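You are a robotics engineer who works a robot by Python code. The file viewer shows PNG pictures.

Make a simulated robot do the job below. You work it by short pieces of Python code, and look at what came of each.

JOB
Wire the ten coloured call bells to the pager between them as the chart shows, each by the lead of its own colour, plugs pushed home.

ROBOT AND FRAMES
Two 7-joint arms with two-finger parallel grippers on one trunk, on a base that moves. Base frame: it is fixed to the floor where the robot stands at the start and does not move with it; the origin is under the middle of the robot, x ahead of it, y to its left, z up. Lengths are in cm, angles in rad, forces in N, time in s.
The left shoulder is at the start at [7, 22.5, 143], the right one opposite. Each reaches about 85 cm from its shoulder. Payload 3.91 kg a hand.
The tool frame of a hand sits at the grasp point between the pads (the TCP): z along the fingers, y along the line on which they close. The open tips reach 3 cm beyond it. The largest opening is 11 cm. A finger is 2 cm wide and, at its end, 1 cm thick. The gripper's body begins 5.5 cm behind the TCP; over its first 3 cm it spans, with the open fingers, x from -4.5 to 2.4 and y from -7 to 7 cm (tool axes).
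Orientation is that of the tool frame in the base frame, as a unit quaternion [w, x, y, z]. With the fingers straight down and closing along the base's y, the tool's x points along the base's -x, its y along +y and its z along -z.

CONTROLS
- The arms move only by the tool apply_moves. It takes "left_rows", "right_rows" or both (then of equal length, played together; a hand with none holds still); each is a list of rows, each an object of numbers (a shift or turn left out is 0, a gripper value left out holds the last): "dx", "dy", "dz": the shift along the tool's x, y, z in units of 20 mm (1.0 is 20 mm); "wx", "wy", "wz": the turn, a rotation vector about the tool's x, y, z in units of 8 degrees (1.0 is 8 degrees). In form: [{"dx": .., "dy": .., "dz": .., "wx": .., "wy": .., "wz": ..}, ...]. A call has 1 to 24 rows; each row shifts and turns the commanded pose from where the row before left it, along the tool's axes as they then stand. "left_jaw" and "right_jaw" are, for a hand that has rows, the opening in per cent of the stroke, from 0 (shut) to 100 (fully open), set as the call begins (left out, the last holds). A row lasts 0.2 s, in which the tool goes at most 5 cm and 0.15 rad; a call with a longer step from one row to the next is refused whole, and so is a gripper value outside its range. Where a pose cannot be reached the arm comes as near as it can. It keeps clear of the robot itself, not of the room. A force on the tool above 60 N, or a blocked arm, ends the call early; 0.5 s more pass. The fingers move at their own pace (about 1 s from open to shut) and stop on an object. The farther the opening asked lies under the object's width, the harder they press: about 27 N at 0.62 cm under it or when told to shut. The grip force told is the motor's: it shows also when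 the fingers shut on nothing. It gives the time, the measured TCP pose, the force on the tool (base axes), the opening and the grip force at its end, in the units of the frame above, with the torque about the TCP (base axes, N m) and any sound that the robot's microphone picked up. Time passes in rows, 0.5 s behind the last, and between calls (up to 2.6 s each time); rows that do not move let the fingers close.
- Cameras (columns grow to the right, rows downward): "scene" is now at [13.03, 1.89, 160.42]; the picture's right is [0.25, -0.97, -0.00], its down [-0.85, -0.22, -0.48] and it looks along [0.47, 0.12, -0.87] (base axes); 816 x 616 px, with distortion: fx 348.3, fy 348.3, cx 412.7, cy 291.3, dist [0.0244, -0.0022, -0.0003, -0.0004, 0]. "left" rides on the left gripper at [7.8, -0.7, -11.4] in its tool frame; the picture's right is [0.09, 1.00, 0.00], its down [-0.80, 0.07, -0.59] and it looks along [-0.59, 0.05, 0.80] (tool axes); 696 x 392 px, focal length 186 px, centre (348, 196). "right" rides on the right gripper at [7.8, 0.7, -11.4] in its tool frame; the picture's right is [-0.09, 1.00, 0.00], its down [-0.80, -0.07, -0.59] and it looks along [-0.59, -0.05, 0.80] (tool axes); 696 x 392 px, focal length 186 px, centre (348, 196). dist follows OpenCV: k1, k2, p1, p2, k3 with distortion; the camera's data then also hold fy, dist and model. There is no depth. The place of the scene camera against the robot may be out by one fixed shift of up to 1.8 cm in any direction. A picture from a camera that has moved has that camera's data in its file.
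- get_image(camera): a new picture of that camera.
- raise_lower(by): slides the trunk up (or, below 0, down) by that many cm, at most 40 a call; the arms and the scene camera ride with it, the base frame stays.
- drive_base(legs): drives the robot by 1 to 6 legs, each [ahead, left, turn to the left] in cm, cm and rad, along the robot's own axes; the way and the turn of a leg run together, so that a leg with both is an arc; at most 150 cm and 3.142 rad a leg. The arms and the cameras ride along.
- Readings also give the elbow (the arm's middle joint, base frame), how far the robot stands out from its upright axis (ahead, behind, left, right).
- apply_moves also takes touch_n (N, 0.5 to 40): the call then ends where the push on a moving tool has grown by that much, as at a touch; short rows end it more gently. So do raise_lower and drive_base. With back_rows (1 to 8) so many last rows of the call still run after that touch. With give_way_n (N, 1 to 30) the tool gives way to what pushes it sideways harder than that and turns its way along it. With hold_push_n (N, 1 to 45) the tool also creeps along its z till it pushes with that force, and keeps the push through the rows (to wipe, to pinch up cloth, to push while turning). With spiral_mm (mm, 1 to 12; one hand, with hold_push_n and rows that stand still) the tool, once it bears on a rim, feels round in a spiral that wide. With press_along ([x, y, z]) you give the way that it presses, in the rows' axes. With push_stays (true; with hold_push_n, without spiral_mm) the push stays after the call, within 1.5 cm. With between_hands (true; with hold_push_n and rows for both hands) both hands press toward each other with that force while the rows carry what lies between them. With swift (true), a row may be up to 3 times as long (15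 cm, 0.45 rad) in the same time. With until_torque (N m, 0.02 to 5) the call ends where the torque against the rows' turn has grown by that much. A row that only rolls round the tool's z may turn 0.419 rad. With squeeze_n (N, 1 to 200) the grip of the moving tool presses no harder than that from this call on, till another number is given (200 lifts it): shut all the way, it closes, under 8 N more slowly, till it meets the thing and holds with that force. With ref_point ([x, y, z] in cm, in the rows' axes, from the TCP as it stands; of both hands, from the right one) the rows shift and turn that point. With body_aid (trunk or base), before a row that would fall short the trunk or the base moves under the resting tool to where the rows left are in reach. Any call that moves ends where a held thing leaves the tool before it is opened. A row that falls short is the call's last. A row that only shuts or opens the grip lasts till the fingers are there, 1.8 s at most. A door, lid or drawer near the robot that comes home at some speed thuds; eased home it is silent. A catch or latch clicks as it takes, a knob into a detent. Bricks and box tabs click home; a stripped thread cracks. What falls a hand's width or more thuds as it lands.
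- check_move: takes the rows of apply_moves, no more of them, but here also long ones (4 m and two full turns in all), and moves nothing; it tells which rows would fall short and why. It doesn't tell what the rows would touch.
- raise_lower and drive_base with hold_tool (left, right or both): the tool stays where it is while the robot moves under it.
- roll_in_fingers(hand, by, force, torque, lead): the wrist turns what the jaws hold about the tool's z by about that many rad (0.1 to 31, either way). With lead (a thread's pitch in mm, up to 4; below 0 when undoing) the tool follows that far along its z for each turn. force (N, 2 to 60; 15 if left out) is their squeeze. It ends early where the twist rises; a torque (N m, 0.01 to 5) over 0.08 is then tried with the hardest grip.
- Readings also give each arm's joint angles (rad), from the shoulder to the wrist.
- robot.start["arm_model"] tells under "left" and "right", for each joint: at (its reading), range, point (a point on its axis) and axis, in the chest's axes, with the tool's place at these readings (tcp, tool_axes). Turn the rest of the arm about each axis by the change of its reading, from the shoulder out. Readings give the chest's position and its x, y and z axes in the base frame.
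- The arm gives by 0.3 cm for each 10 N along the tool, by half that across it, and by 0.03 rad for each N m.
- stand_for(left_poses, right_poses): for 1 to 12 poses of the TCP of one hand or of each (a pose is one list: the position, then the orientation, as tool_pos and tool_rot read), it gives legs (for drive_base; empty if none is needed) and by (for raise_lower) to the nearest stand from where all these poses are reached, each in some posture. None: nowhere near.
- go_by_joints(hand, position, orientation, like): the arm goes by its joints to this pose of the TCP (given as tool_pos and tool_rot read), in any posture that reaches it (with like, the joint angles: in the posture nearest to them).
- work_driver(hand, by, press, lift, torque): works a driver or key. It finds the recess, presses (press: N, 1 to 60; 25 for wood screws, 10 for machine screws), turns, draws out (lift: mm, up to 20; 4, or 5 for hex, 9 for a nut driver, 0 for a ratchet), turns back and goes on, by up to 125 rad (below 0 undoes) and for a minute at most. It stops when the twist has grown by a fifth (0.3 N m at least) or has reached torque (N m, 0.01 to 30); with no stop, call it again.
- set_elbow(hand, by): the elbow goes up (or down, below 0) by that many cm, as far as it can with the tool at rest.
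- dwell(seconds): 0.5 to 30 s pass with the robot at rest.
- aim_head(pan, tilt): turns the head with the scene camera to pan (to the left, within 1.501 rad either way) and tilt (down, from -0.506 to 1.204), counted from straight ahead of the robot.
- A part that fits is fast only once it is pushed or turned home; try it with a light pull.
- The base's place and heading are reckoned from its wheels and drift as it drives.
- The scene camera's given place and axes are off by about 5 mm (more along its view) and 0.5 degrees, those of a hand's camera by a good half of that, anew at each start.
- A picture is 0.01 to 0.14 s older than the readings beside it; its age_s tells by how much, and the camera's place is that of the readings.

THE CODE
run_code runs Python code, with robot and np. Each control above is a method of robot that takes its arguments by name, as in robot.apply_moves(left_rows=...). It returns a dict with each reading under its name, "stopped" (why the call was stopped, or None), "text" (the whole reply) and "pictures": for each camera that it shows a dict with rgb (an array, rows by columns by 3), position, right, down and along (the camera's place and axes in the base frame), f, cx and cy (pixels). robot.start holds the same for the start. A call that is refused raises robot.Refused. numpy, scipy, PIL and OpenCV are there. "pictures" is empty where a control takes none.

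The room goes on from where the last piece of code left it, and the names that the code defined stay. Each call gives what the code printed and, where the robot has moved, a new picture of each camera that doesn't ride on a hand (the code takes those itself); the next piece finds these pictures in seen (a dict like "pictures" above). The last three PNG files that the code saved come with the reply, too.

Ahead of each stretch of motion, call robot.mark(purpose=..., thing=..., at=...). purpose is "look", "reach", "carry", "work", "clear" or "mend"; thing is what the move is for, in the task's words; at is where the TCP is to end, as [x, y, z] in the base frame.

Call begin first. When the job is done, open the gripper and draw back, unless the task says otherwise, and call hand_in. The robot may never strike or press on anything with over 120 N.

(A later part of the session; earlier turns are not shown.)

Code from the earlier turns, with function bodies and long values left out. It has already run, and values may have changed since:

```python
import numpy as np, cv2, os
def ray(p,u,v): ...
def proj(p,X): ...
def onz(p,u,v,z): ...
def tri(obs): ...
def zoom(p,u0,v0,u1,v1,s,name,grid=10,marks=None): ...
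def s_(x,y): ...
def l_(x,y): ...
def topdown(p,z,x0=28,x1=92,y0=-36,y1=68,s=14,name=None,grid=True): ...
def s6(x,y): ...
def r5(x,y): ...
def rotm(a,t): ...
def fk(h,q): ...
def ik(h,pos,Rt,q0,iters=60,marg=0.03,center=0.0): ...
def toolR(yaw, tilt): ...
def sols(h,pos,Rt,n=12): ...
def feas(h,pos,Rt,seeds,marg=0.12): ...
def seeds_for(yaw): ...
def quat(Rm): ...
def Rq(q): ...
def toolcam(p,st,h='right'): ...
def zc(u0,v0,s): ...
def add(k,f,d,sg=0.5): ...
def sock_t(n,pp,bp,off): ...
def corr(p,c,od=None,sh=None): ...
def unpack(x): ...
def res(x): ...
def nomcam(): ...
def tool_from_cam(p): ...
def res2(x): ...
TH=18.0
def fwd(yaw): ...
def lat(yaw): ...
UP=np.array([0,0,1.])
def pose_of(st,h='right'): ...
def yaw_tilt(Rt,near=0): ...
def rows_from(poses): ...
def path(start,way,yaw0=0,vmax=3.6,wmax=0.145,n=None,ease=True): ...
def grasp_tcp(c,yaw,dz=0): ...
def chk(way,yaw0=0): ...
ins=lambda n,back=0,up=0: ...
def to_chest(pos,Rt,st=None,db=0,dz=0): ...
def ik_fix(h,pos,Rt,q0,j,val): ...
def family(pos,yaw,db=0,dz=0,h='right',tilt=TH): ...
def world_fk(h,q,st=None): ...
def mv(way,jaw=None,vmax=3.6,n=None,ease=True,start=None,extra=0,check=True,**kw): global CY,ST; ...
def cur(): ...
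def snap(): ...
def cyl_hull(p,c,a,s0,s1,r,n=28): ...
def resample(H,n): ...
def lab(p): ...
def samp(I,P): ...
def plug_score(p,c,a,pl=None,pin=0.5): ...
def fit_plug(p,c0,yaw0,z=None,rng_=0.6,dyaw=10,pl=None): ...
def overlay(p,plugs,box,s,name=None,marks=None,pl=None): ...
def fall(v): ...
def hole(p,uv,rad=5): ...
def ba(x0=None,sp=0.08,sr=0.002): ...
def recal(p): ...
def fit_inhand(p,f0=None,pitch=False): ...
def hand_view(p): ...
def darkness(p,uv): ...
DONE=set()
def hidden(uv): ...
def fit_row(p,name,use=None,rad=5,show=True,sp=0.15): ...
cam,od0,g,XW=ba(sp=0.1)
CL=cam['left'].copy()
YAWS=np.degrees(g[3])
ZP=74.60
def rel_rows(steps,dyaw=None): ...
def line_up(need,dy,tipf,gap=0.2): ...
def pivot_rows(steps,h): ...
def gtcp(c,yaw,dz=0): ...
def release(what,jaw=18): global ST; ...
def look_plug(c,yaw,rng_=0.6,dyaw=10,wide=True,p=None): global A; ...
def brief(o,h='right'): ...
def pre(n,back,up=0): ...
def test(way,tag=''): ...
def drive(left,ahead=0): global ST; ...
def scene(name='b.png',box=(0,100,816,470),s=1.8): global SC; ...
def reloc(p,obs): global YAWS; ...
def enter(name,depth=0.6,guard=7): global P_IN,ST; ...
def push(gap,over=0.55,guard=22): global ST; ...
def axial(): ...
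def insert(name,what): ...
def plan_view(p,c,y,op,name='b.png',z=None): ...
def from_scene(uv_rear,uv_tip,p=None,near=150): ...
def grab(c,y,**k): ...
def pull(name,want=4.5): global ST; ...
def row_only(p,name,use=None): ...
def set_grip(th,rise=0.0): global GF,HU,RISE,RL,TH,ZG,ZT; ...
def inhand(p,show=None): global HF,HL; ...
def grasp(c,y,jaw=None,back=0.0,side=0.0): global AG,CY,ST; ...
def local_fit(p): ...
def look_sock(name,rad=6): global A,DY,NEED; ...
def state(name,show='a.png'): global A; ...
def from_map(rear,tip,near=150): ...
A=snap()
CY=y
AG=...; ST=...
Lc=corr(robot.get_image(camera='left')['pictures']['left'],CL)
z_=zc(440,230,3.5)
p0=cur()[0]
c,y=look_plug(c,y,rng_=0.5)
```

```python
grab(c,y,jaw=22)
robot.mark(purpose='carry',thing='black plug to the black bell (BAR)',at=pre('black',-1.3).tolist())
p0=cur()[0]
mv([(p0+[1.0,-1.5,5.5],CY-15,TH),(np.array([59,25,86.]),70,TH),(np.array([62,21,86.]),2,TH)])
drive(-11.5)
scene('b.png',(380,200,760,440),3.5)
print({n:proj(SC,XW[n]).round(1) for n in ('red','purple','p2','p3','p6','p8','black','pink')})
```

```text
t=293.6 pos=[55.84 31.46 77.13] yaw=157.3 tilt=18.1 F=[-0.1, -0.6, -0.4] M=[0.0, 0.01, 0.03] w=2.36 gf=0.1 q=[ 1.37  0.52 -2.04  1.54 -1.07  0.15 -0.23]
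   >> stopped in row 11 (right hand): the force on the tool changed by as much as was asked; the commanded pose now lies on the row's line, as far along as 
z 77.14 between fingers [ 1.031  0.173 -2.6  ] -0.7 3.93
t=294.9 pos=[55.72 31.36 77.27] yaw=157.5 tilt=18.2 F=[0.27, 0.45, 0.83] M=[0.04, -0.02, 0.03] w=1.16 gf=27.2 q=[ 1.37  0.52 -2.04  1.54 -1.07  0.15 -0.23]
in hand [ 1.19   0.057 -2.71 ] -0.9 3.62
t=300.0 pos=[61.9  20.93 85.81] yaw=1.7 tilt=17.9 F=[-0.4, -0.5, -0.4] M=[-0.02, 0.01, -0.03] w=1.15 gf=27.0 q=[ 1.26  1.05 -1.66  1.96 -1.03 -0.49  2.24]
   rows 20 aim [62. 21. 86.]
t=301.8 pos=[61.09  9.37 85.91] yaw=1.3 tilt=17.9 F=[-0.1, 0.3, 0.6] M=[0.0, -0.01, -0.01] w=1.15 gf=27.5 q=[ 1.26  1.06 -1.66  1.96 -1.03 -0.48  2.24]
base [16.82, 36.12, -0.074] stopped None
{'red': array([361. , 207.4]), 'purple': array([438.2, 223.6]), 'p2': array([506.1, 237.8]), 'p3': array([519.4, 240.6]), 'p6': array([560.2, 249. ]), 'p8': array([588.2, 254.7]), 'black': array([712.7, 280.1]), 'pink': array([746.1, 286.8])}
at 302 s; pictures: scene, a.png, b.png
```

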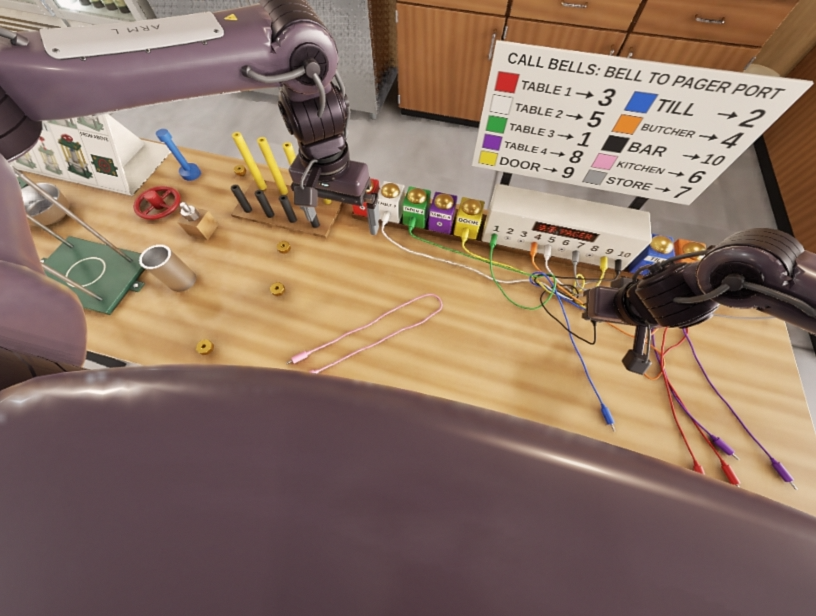

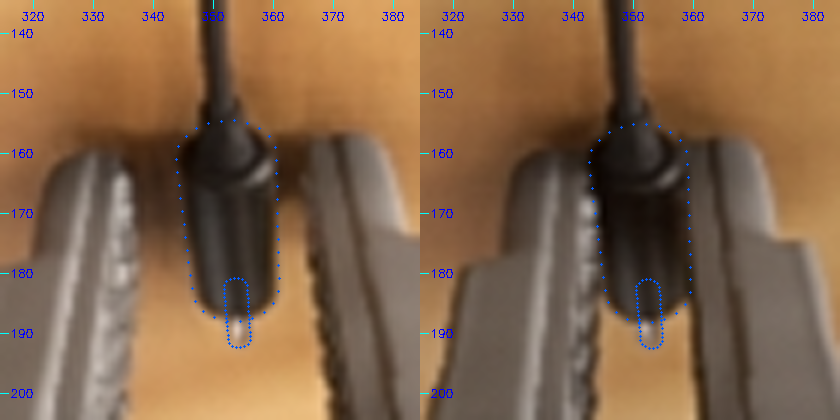

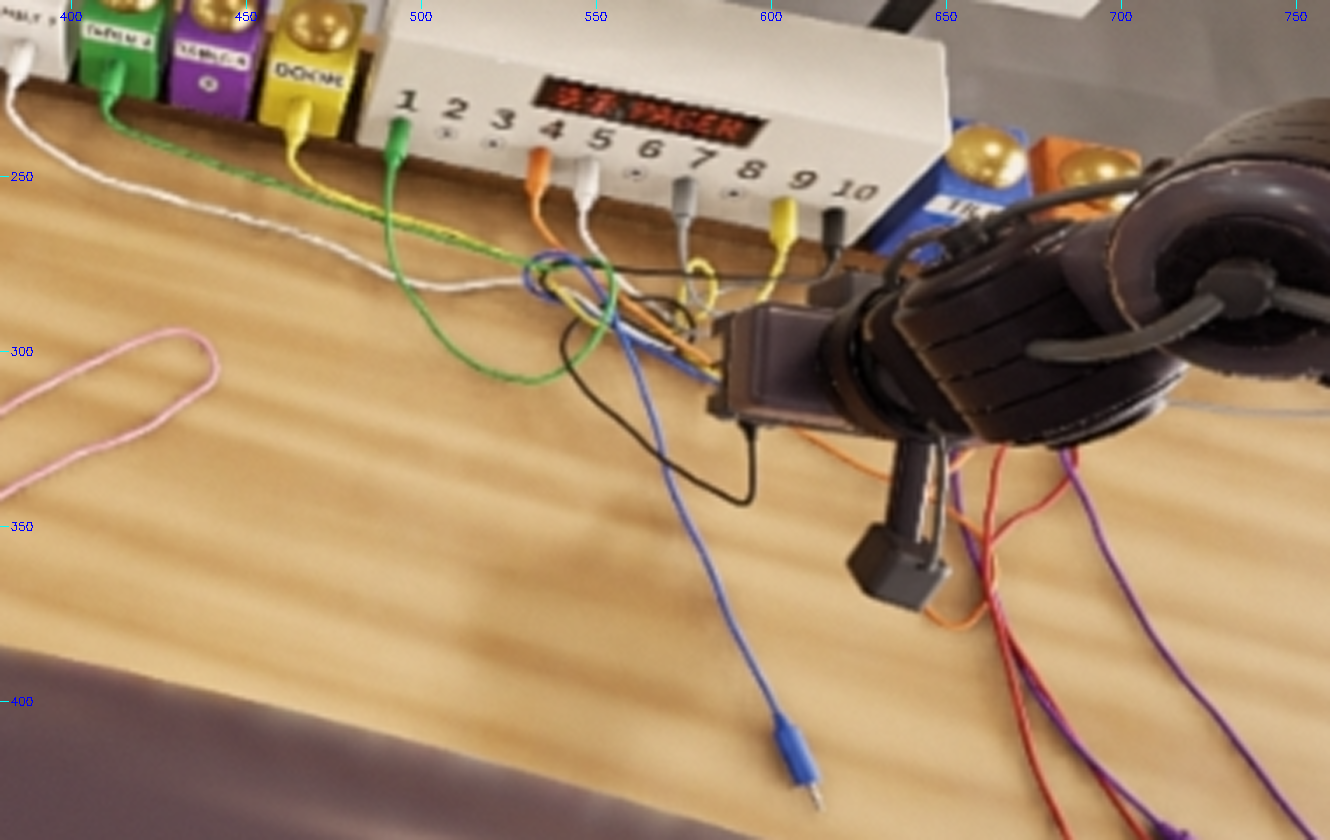

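```python
z_=zc(380,200,3.5)
reloc(SC,{n:z_(*v) for n,v in dict(purple=(208,83),p2=(446,132),p3=(493,143),p6=(635,174),p8=(733,194)).items()})
mv([(np.array([62.5,-3,85.]),YAWS,TH),(np.array([67,-13,84.]),YAWS,TH),(pre('black',1.8,0.7),YAWS,TH),(pre('black',1.2),YAWS,TH)],touch_n=4,extra=2)
scene('b.png',(380,200,760,440),3.5)
if not ST['stopped']: look_sock('black')
```

```text
map shift [ 0.037 -0.202 -0.002] res 0.4
t=315.0 pos=[ 72.36 -17.11  81.7 ] yaw=-4.2 tilt=18.0 F=[-0.04, 1.43, 0.21] M=[0.05, 0.0, -0.02] w=1.15 gf=26.7 q=[ 1.24  0.98 -1.66  0.97 -0.84  0.04  1.6 ]
   rows 10 aim [ 72.41 -17.21  81.51]
plug ahead now 1.27, at grasp 1.19
holes {'black': 0.0, 'pink': 0.1}
hole in hand frame [ 5.154 -0.147 -2.848] shift from map [ 0.078 -0.064  0.043 -0.001  0.001] row yaw -0.12
need [ 1.314 -0.147 -0.138] yaw -0.12
at 315 s; pictures: scene, b.png, a.png
```

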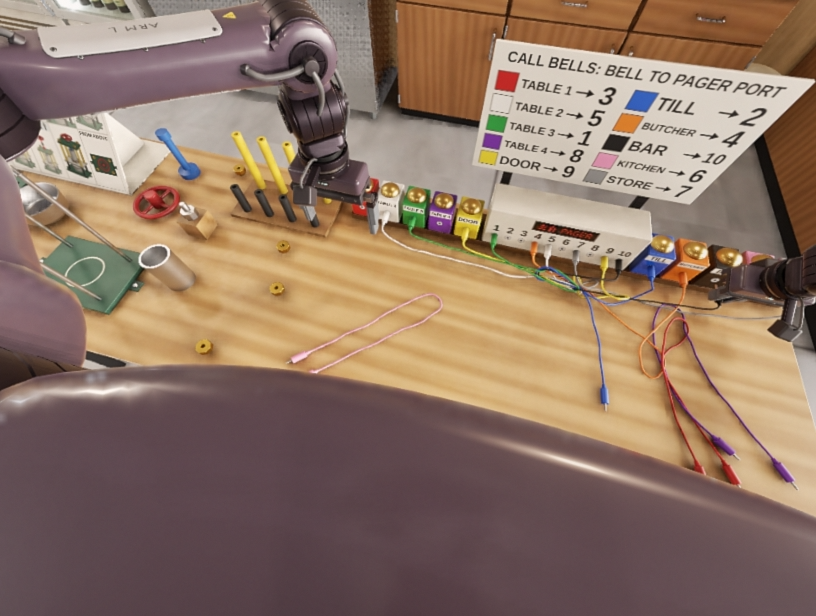

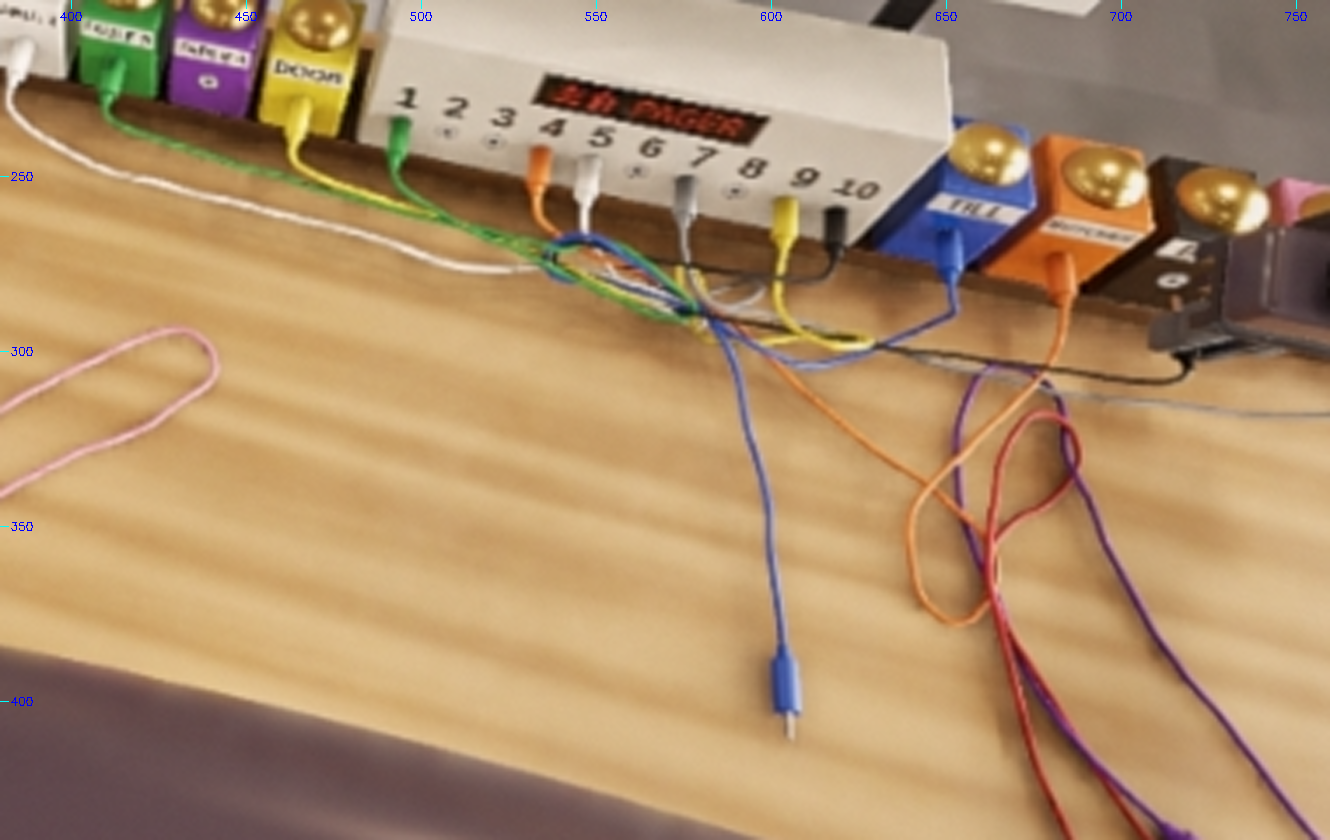

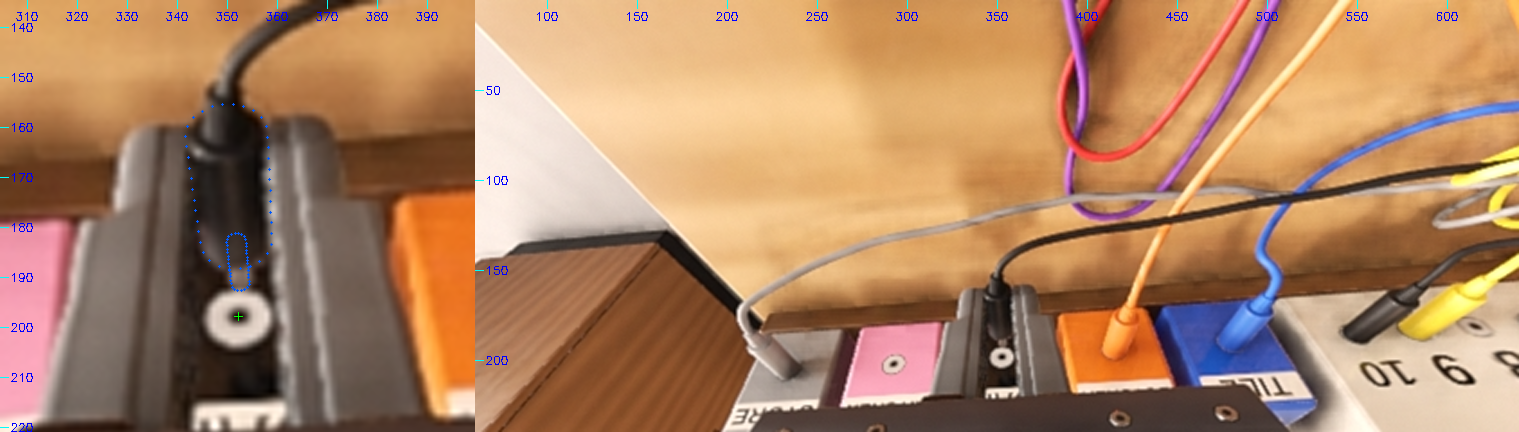

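```python
insert('black','black plug in the black bell')
scene('b.png',(470,225,660,335),7);
```

```text
t=316.8 pos=[ 73.86 -17.29  81.52] yaw=-4.3 tilt=18.0 F=[-2.5, 1.1, 3.1] M=[0.03, -0.04, -0.06] w=1.15 gf=27.6 q=[ 1.25  0.9  -1.67  0.85 -0.86  0.08  1.57]
   >> stopped in row 7 (right hand): the force on the tool changed by as much as was asked; the commanded pose now lies on the row's line, as far along as t
socket [ 3.679 -0.002 -2.655] gap 1.20 (plug moved 0.04)
Traceback (most recent call last):
  File "code75", line 2, in <module>
    insert('black','black plug in the black bell')
    ~~~~~~^^^^^^^^^^^^^^^^^^^^^^^^^^^^^^^^^^^^^^^^
  File "code38", line 12, in insert
    if gp>1.1: raise RuntimeError('on the rim')
               ^^^^^^^^^^^^^^^^^^^^^^^^^^^^^^^^
RuntimeError: on the rim
at 317 s; pictures: scene, a.png
```

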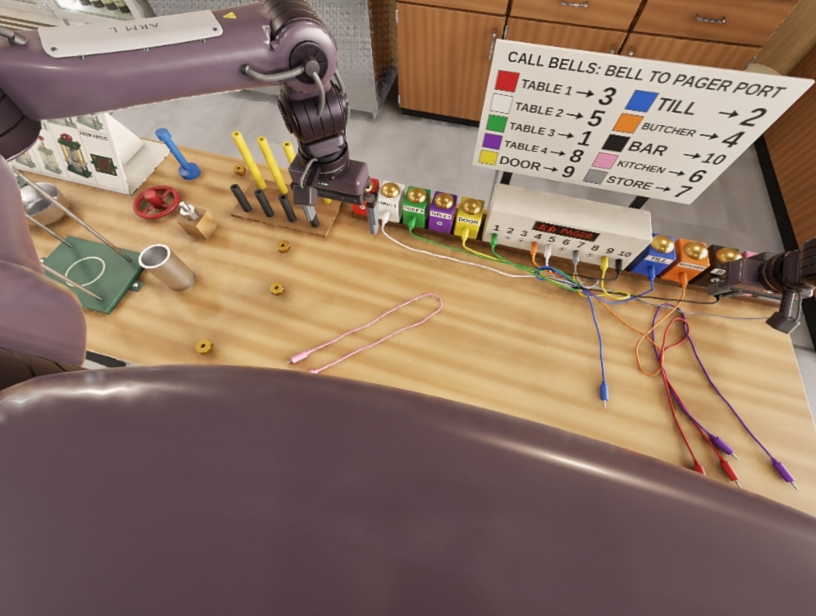

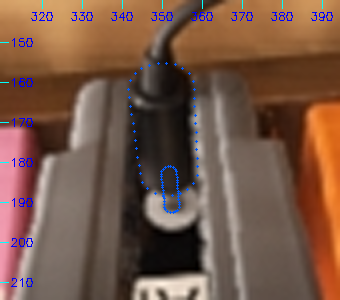

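```python
def finish(name):
    gp=state(name)
    if gp>1.1: raise RuntimeError('on the rim')
    sn=push(gp,over=0.5); gp=state(name)
    if not(sn and gp<0.15): raise RuntimeError('not home')
    gp=pull(name)
    if axial()<1.5 and gp<0.15: gp=pull(name)
    if gp>0.15 or axial()<1.5: raise RuntimeError('pull check failed')
    DONE.add(name); print('HOME',name)
ST=robot.apply_moves(right_rows=rel_rows([(0.03,0,0.12),(0.18,0,0.13),(0.33,0,0.13),(0.48,0,0.13)])+[{},{}],touch_n=7); brief(ST)
finish('black')
scene('b.png',(470,225,660,335),7);
```

```text
t=318.1 pos=[ 74.21 -17.45  81.58] yaw=-4.3 tilt=18.0 F=[-3.97, 2.69, 1.26] M=[0.05, 0.05, -0.03] w=1.15 gf=26.9 q=[ 1.25  0.89 -1.67  0.83 -0.86  0.08  1.56]
socket [ 3.422  0.004 -2.665] gap 0.93 (plug moved -0.04)
t=320.1 pos=[ 75.08 -17.56  81.6 ] yaw=-4.4 tilt=17.5 F=[-12.75, 4.53, 3.19] M=[0.12, 0.18, 0.04] w=1.15 gf=26.6 q=[ 1.25  0.82 -1.68  0.71 -0.88  0.12  1.54]
   >> heard: snap
   few holes ['pink']
socket [ 2.544 -0.006 -2.694] gap 0.02 (plug moved 0.08)
t=321.2 pos=[ 75.05 -17.55  81.56] yaw=-4.4 tilt=18.1 F=[0.97, 1.22, 0.69] M=[0.02, -0.05, -0.04] w=1.15 gf=27.0 q=[ 1.25  0.86 -1.66  0.78 -0.86  0.1   1.55]
pull 0.9 N
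   few holes ['pink']
socket [ 2.511 -0.006 -2.674] gap 0.01 (plug moved 0.16)
t=321.9 pos=[ 74.92 -17.42  81.49] yaw=-4.6 tilt=18.3 F=[6.46, -0.03, -0.54] M=[-0.02, -0.13, -0.08] w=1.15 gf=26.8 q=[ 1.25  0.87 -1.66  0.79 -0.85  0.09  1.56]
pull 6.4 N
   few holes ['pink']
socket [ 2.543 -0.025 -2.702] gap 0.01 (plug moved 0.16)
HOME black
at 322 s; pictures: scene, a.png, b.png
```

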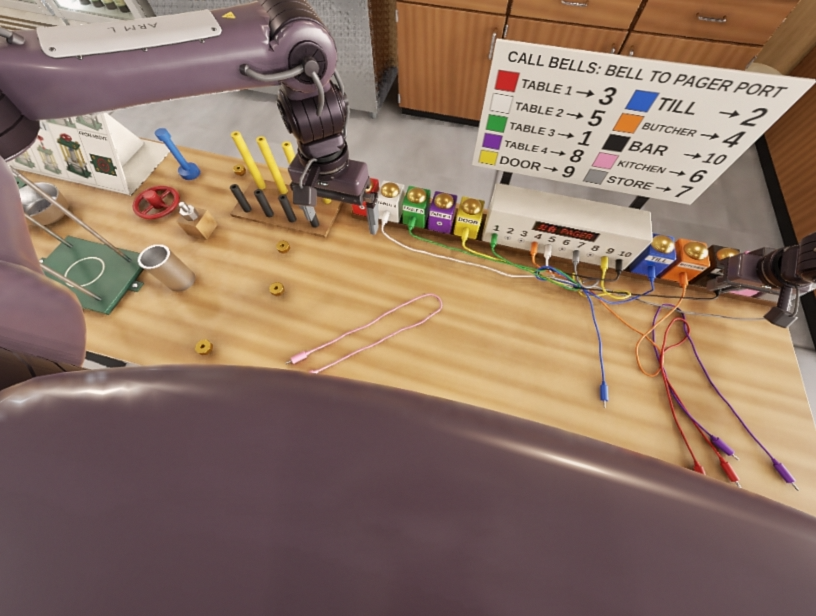

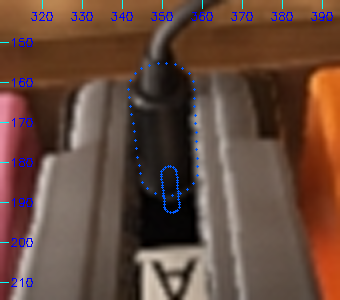

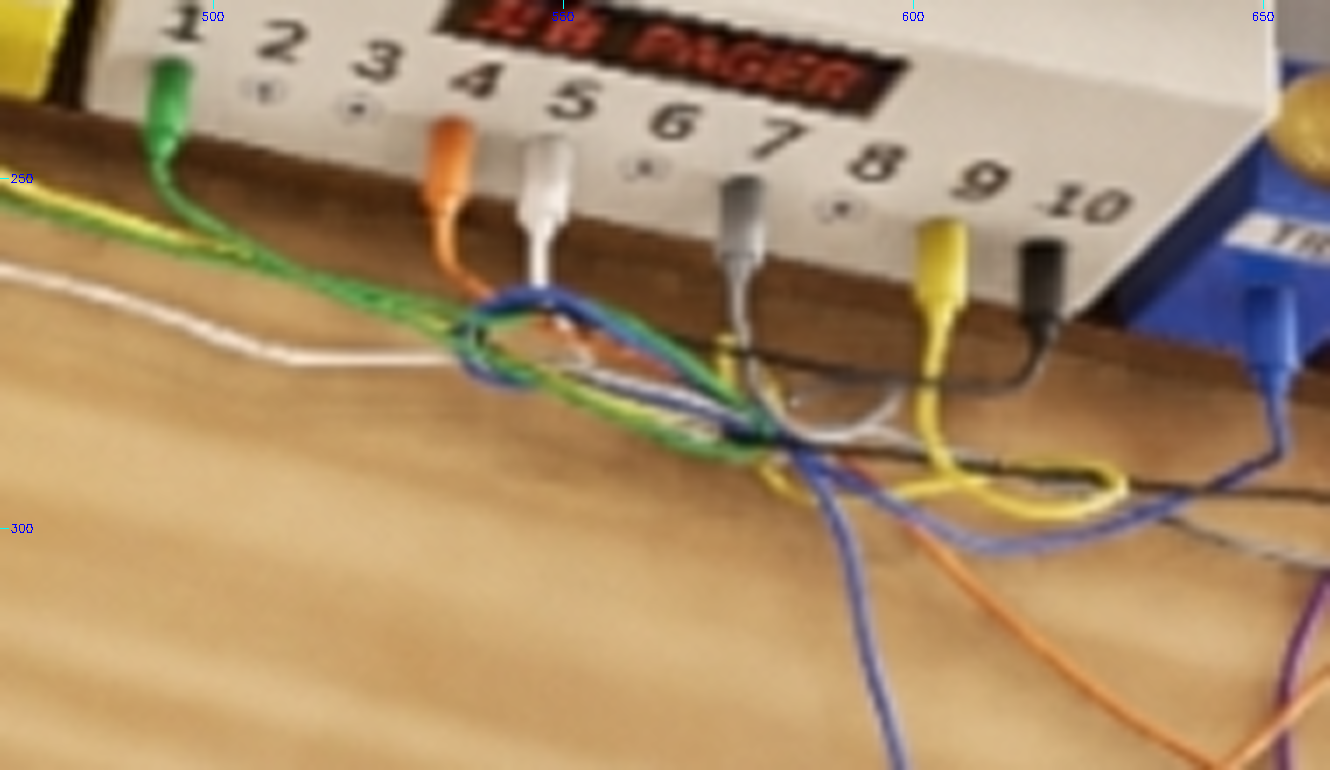

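```python
z_=zc(380,200,3.5); c,y=from_scene(z_(783,650),z_(790,738))
release('black plug in the black bell')
robot.mark(purpose='reach',thing='blue lead, second plug',at=gtcp(c,y).tolist())
p0=cur()[0]
mv([(p0+UP*4.5-fwd(YAWS)*1.0,YAWS+3,TH),(np.array([61,-5,88.]),90,TH),(gtcp(c,y,4.5),y,TH)],jaw=22)
c,y=look_plug(c,y); plan_view(A,c,y,2.4)
```

```text
scene plug [50.708  4.557 74.6  ] 179.3 5.53
t=324.2 pos=[ 75.02 -17.42  81.54] yaw=-4.5 tilt=18.3 F=[0.63, 0.26, -0.26] M=[0.02, 0.0, 0.02] w=1.97 gf=0.0 q=[ 1.25  0.86 -1.66  0.79 -0.86  0.09  1.55]
t=330.8 pos=[51.52  4.51 81.66] yaw=179.3 tilt=18.2 F=[-0.4, 0.1, 0.0] M=[-0.02, 0.01, 0.02] w=2.45 gf=0.0 q=[ 1.51  0.9  -2.07  1.72 -1.27  0.09 -0.84]
   rows 25 aim [51.81  4.54 81.7 ]
plug [50.457  4.477 74.6  ] 177.0 score 5.77
at 331 s; pictures: scene, a.png, b.png
```

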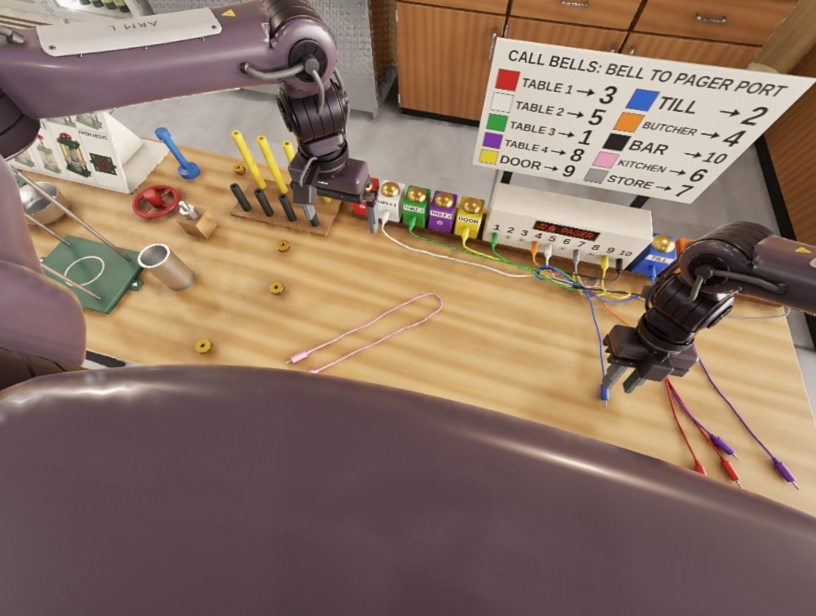

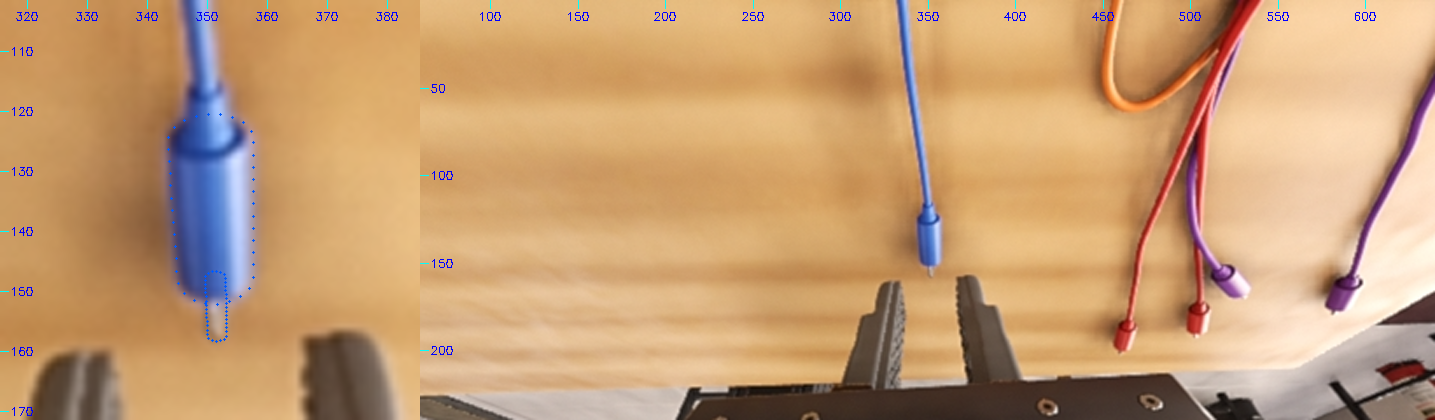

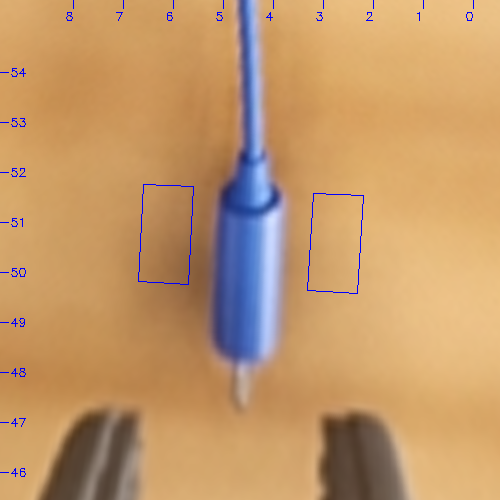

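```python
grab(c,y); AB2=A
robot.mark(purpose='carry',thing='blue plug to pager port 2',at=pre('p2',-1.3).tolist())
p0=cur()[0]
mv([(p0+[2.0,1.0,5],CY-15,TH),(np.array([63,15,88.]),80,TH),(pre('p2',1.9,4.0)-lat(YAWS)*0.7,YAWS+5,TH),(pre('p2',1.1),YAWS,TH)])
look_sock('p2')
```

```text
t=334.1 pos=[51.68  4.25 77.08] yaw=176.7 tilt=18.3 F=[-0.6, -2.0, 1.9] M=[0.02, 0.03, -0.01] w=2.41 gf=0.0 q=[ 1.42  0.84 -2.11  1.6  -1.16  0.09 -0.84]
   >> stopped in row 11 (right hand): the force on the tool changed by as much as was asked; the commanded pose now lies on the row's line, as far along as 
z 77.1 between fingers [ 1.078 -0.013 -2.6  ] 0.9 5.23
t=334.9 pos=[51.65  4.45 77.15] yaw=176.7 tilt=18.4 F=[0.26, -0.09, 0.39] M=[0.02, -0.02, 0.01] w=1.17 gf=27.4 q=[ 1.42  0.84 -2.11  1.6  -1.16  0.09 -0.84]
in hand [ 1.14   0.041 -2.71 ] -0.4 4.78
t=340.2 pos=[75.8  25.5  81.57] yaw=-4.3 tilt=18.5 F=[-0.5, 0.5, 0.2] M=[-0.01, 0.01, 0.0] w=1.17 gf=26.4 q=[ 1.21  0.3  -1.57  1.16 -1.08 -0.5   2.31]
   rows 24 aim [75.91 25.73 81.51]
plug ahead now 1.10, at grasp 1.14
holes {'purple': 0.0, 'p2': 0.0, 'p6': 0.0, 'p8': 0.0}
hole in hand frame [ 4.928  0.118 -2.776] shift from map [-0.089 -0.041  0.024  0.001  0.004] row yaw 0.03
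need [ 1.138  0.118 -0.066] yaw 0.03
at 340 s; pictures: scene, a.png
```

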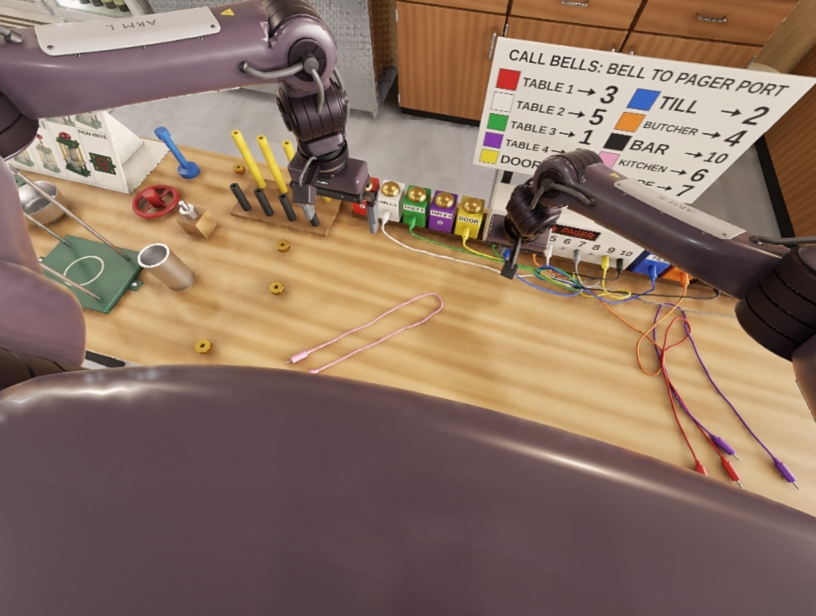

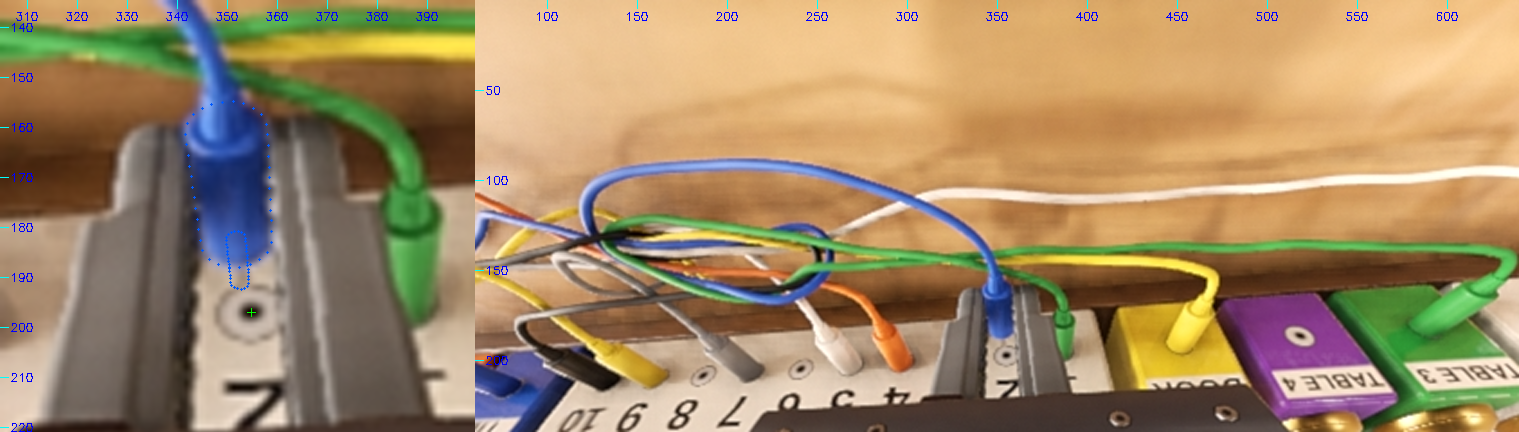

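```python
NEED[2]+=0.03
insert('p2','blue plug in pager port 2')
scene(None); topdown(SC,ZP-0.3,36,78,-30,14,s=22,name='b.png')
R_a=fit_plug(AB2,(40.3,-10.5),190,rng_=1.0,dyaw=15); R_b=fit_plug(AB2,(41,-15.5),200,rng_=1.0,dyaw=15); print(R_a,R_b)
topdown(AB2,ZP-0.3,36,60,-26,-2,s=30,name='c.png');
```

```text
t=342.5 pos=[77.63 25.6  81.38] yaw=-4.4 tilt=18.1 F=[-4.43, -3.23, -1.33] M=[-0.08, 0.16, -0.14] w=1.17 gf=27.2 q=[ 1.22  0.24 -1.56  1.04 -1.08 -0.47  2.25]
socket [ 3.138  0.025 -2.705] gap 0.65 (plug moved -0.08)
t=344.3 pos=[78.28 25.42 81.59] yaw=-4.2 tilt=17.4 F=[-13.78, -2.24, 0.1] M=[-0.08, 0.29, -0.09] w=1.17 gf=26.8 q=[ 1.23  0.21 -1.58  0.97 -1.06 -0.43  2.22]
   >> heard: snap
socket [ 2.488  0.011 -2.718] gap -0.01 (plug moved -0.04)
t=345.4 pos=[78.23 25.43 81.55] yaw=-4.6 tilt=18.6 F=[3.25, -3.5, -3.68] M=[-0.1, 0.03, -0.09] w=1.17 gf=27.0 q=[ 1.23  0.23 -1.58  1.02 -1.06 -0.46  2.25]
pull 3.5 N
socket [ 2.491  0.009 -2.706] gap 0.01 (plug moved -0.04)
HOME p2
(array([ 39.575, -10.246,  74.6  ]), np.float64(193.86749550734223), np.float64(4.478748798370361)) (array([ 41.176, -14.9  ,  74.6  ]), np.float64(208.43397424510627), np.float64(4.462206840515137))
at 345 s; pictures: scene, a.png, b.png, c.png
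```

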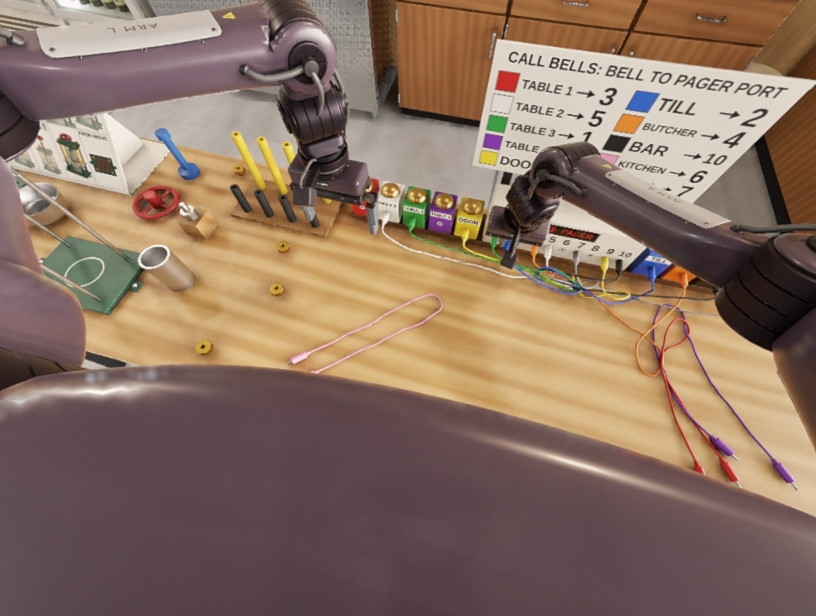

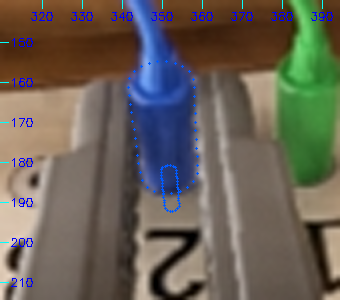

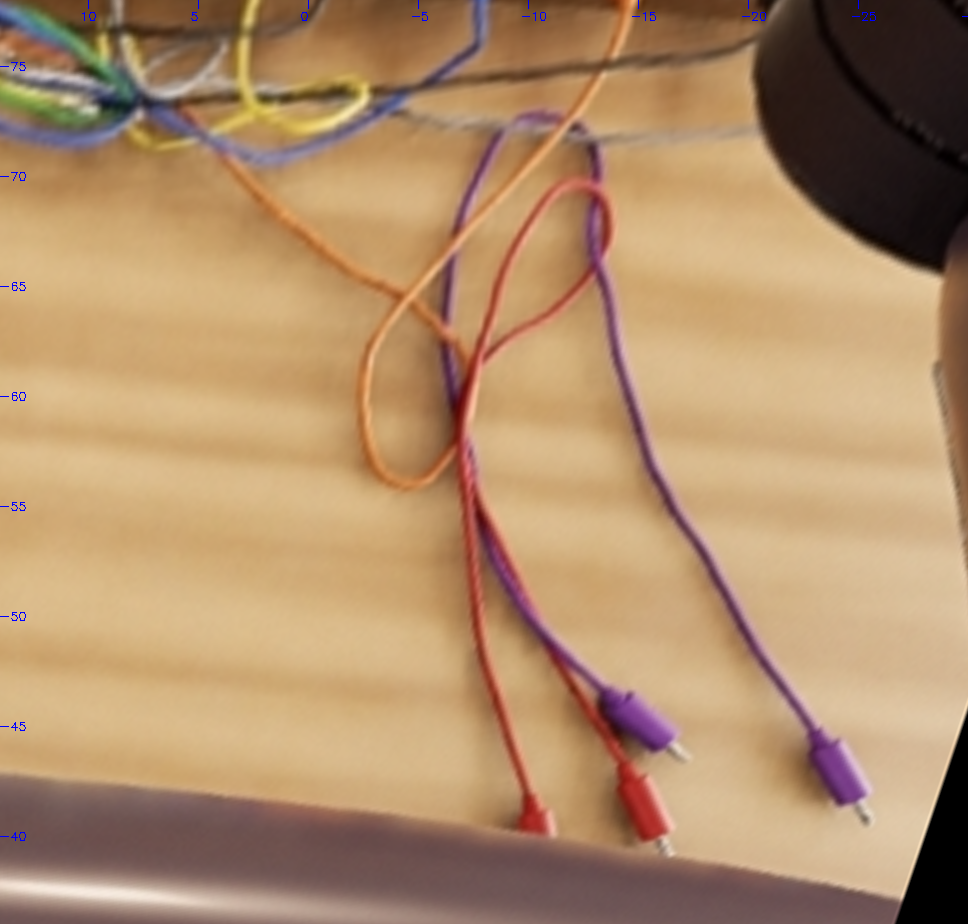

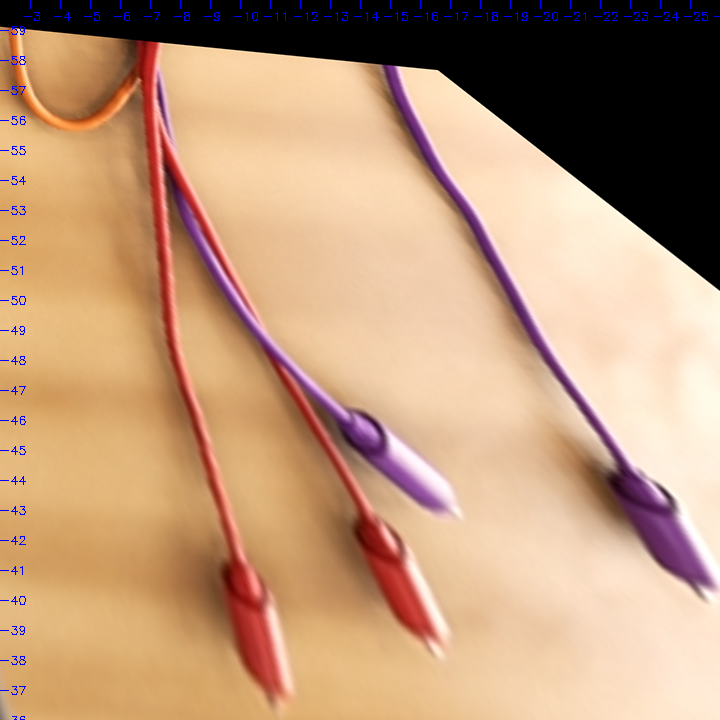

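```python
release('blue plug in port 2')
c,y=R_a[0],R_a[1]
robot.mark(purpose='reach',thing='red lead, first plug',at=gtcp(c,y).tolist())
p0=cur()[0]
w=[(p0+UP*4.5-fwd(YAWS)*0.8,YAWS+2,TH),(np.array([60,8,89.]),90,TH),(gtcp(c,y,4.5),y,TH)]
test(w,'reach')
ps=path(cur(),w+[(gtcp(c,y,0),y,TH),(gtcp(c,y,6)+[2,0,0],y-10,TH),(np.array([54,-13,100.]),90,25),(np.array([62,-15,115.]),10,45),(np.array([64,-16,146.]),-15,80)],yaw0=CY,vmax=12,wmax=0.55,ease=False)
print(len(ps),robot.check_move(right_rows=rows_from(ps))['text'])
mv(w,jaw=22)
c,y=look_plug(c,y); plan_view(A,c,y,2.4)
```

```text
t=347.7 pos=[78.3  25.37 81.6 ] yaw=-4.6 tilt=18.3 F=[-0.49, 0.22, -0.14] M=[0.02, -0.01, -0.01] w=1.96 gf=0.1 q=[ 1.23  0.23 -1.58  1.01 -1.06 -0.45  2.24]
reach 13 every row is in reach
17 every row is in reach
t=354.7 pos=[ 40.47 -10.12  81.61] yaw=194.1 tilt=18.0 F=[-0.1, -0.1, -0.9] M=[-0.02, -0.04, 0.04] w=2.48 gf=0.0 q=[ 1.33  1.43 -1.94  1.83 -1.31 -0.15 -1.49]
   rows 27 aim [40.64 -9.98 81.7 ]
plug [ 39.318 -10.498  74.6  ] 193.5 score 4.46
at 355 s; pictures: scene, a.png, b.png
```

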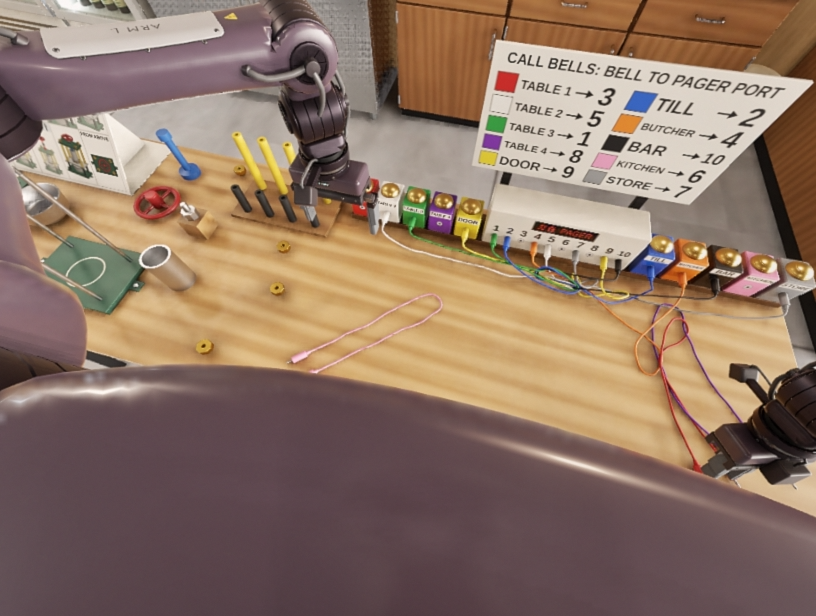

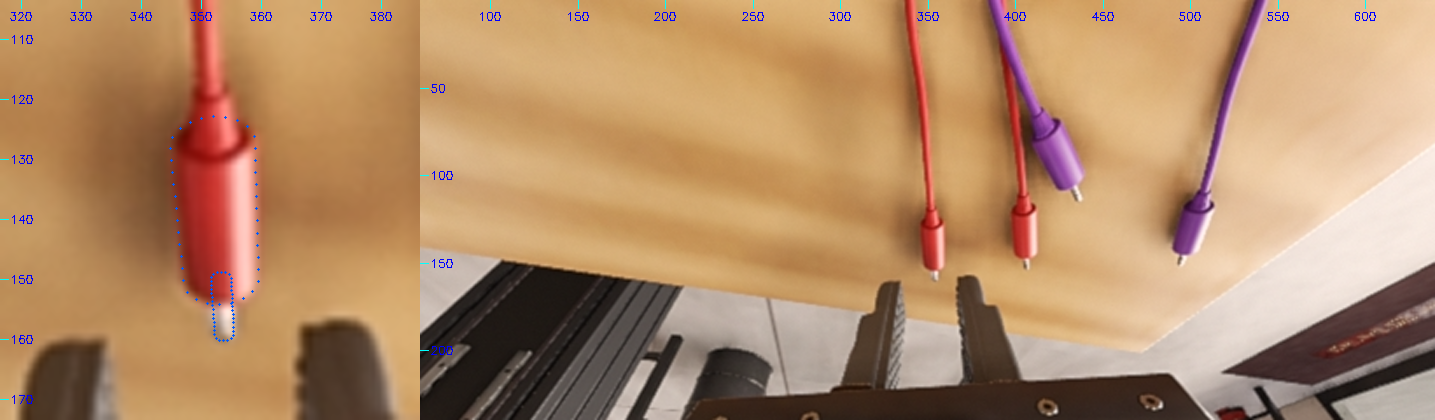

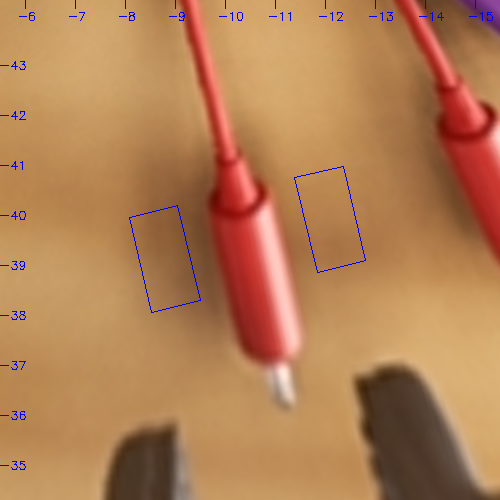

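```python
grab(c,y)
robot.mark(purpose='carry',thing='red plug: draw the red lead out from under the orange one, then to pager port 3',at=pre('p3',-1.3).tolist())
p0=cur()[0]
mv([(p0+[2.0,0,6],CY-12,TH),(np.array([53,-12,97.]),100,25),(np.array([66,-20,113.]),5,45)],vmax=3.0)
scene('b.png',(590,250,816,500),4);
```

```text
t=357.9 pos=[ 40.59 -10.18  77.16] yaw=193.5 tilt=17.9 F=[1.3, -0.3, 0.4] M=[0.0, -0.02, -0.01] w=2.48 gf=0.1 q=[ 1.34  1.34 -2.08  1.74 -1.16 -0.16 -1.47]
   >> stopped in row 10 (right hand): the force on the tool changed by as much as was asked; the commanded pose now lies on the row's line, as far along as 
z 77.16 between fingers [ 1.079  0.154 -2.6  ] 0.1 4.23
t=358.6 pos=[ 40.56 -10.15  77.18] yaw=193.5 tilt=17.9 F=[-0.04, 0.39, 0.1] M=[-0.04, -0.02, -0.02] w=1.15 gf=26.8 q=[ 1.34  1.34 -2.08  1.74 -1.16 -0.15 -1.47]
in hand [ 1.141  0.01  -2.71 ] 0.3 4.47
t=365.4 pos=[ 66.   -19.95 113.07] yaw=4.9 tilt=45.1 F=[0.1, 0.4, 0.0] M=[0.01, -0.03, -0.01] w=1.15 gf=26.7 q=[ 2.21  1.65 -1.9   1.65 -1.1   0.09  1.45]
   rows 25 aim [ 66. -20. 113.]
at 365 s; pictures: scene, a.png, b.png
```

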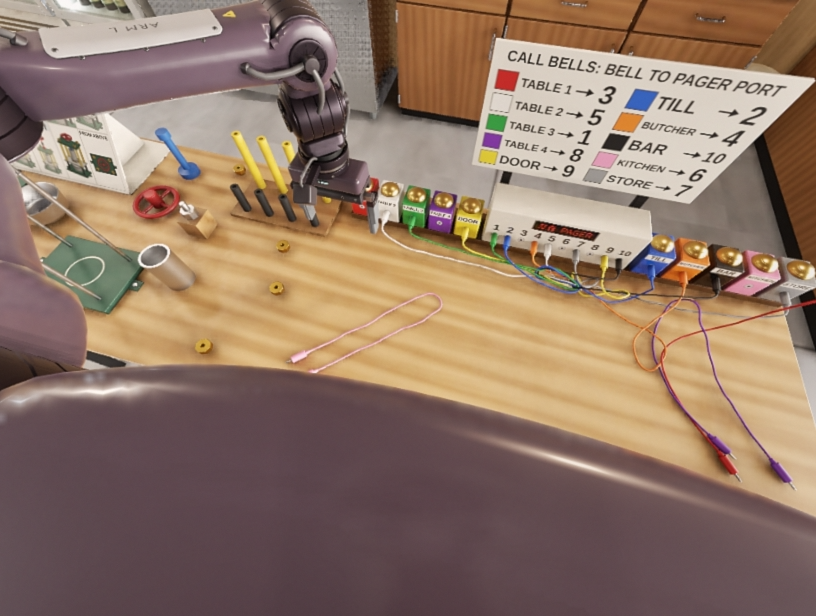

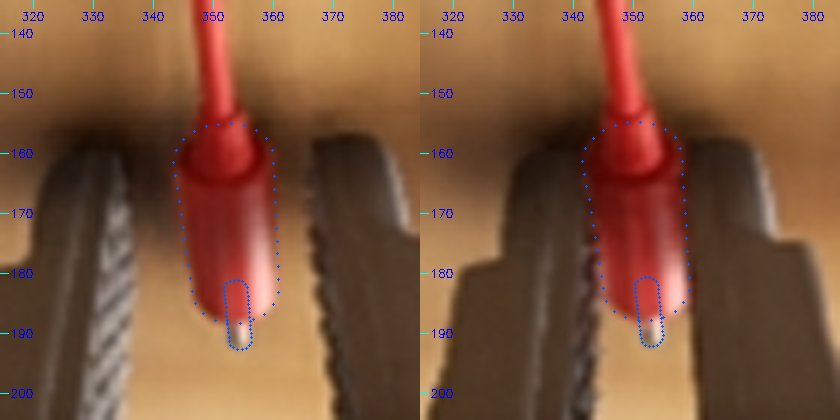

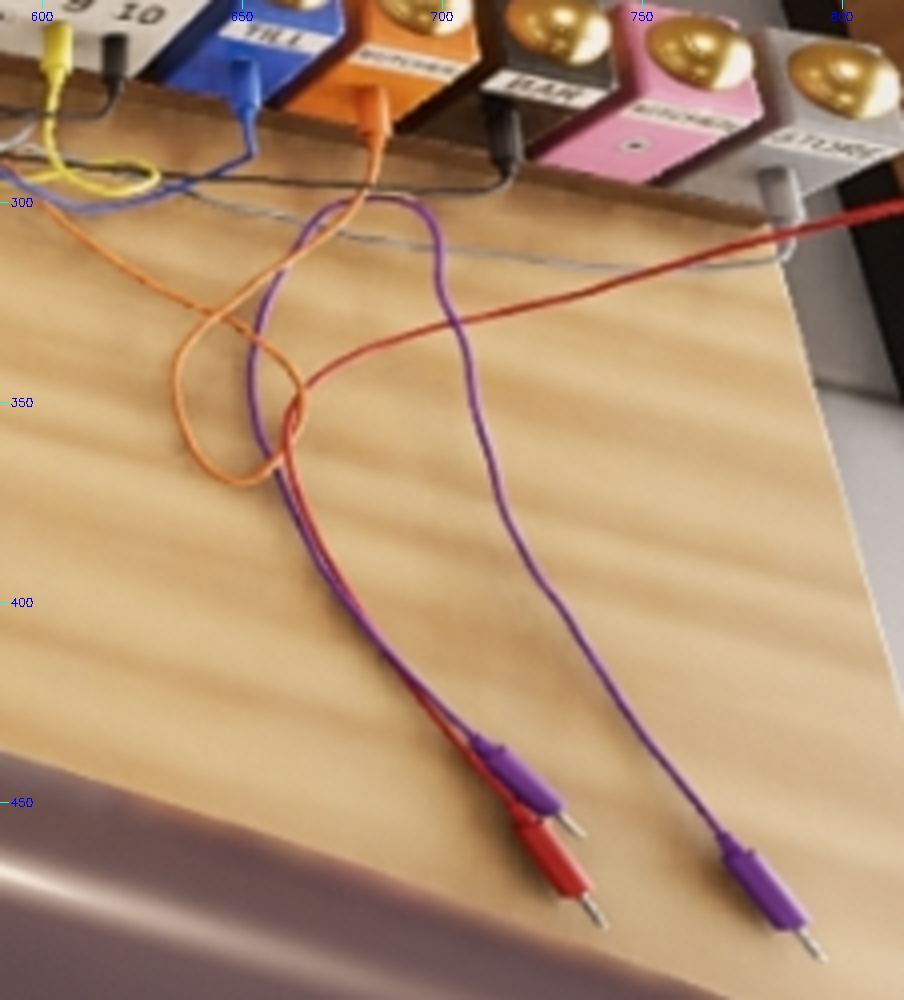

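```python
mv([(np.array([66,-19,127.]),-3,60)],vmax=2.0)
scene('b.png',(590,250,816,500),4);
```

```text
t=367.7 pos=[ 65.96 -19.11 126.84] yaw=-3.2 tilt=59.9 F=[0.1, -0.5, -1.0] M=[0.03, -0.01, 0.01] w=1.14 gf=26.8 q=[ 2.29  1.67 -1.66  1.76 -1.15 -0.03  1.64]
   rows 9 aim [ 66. -19. 127.]
at 368 s; pictures: scene, b.png
```

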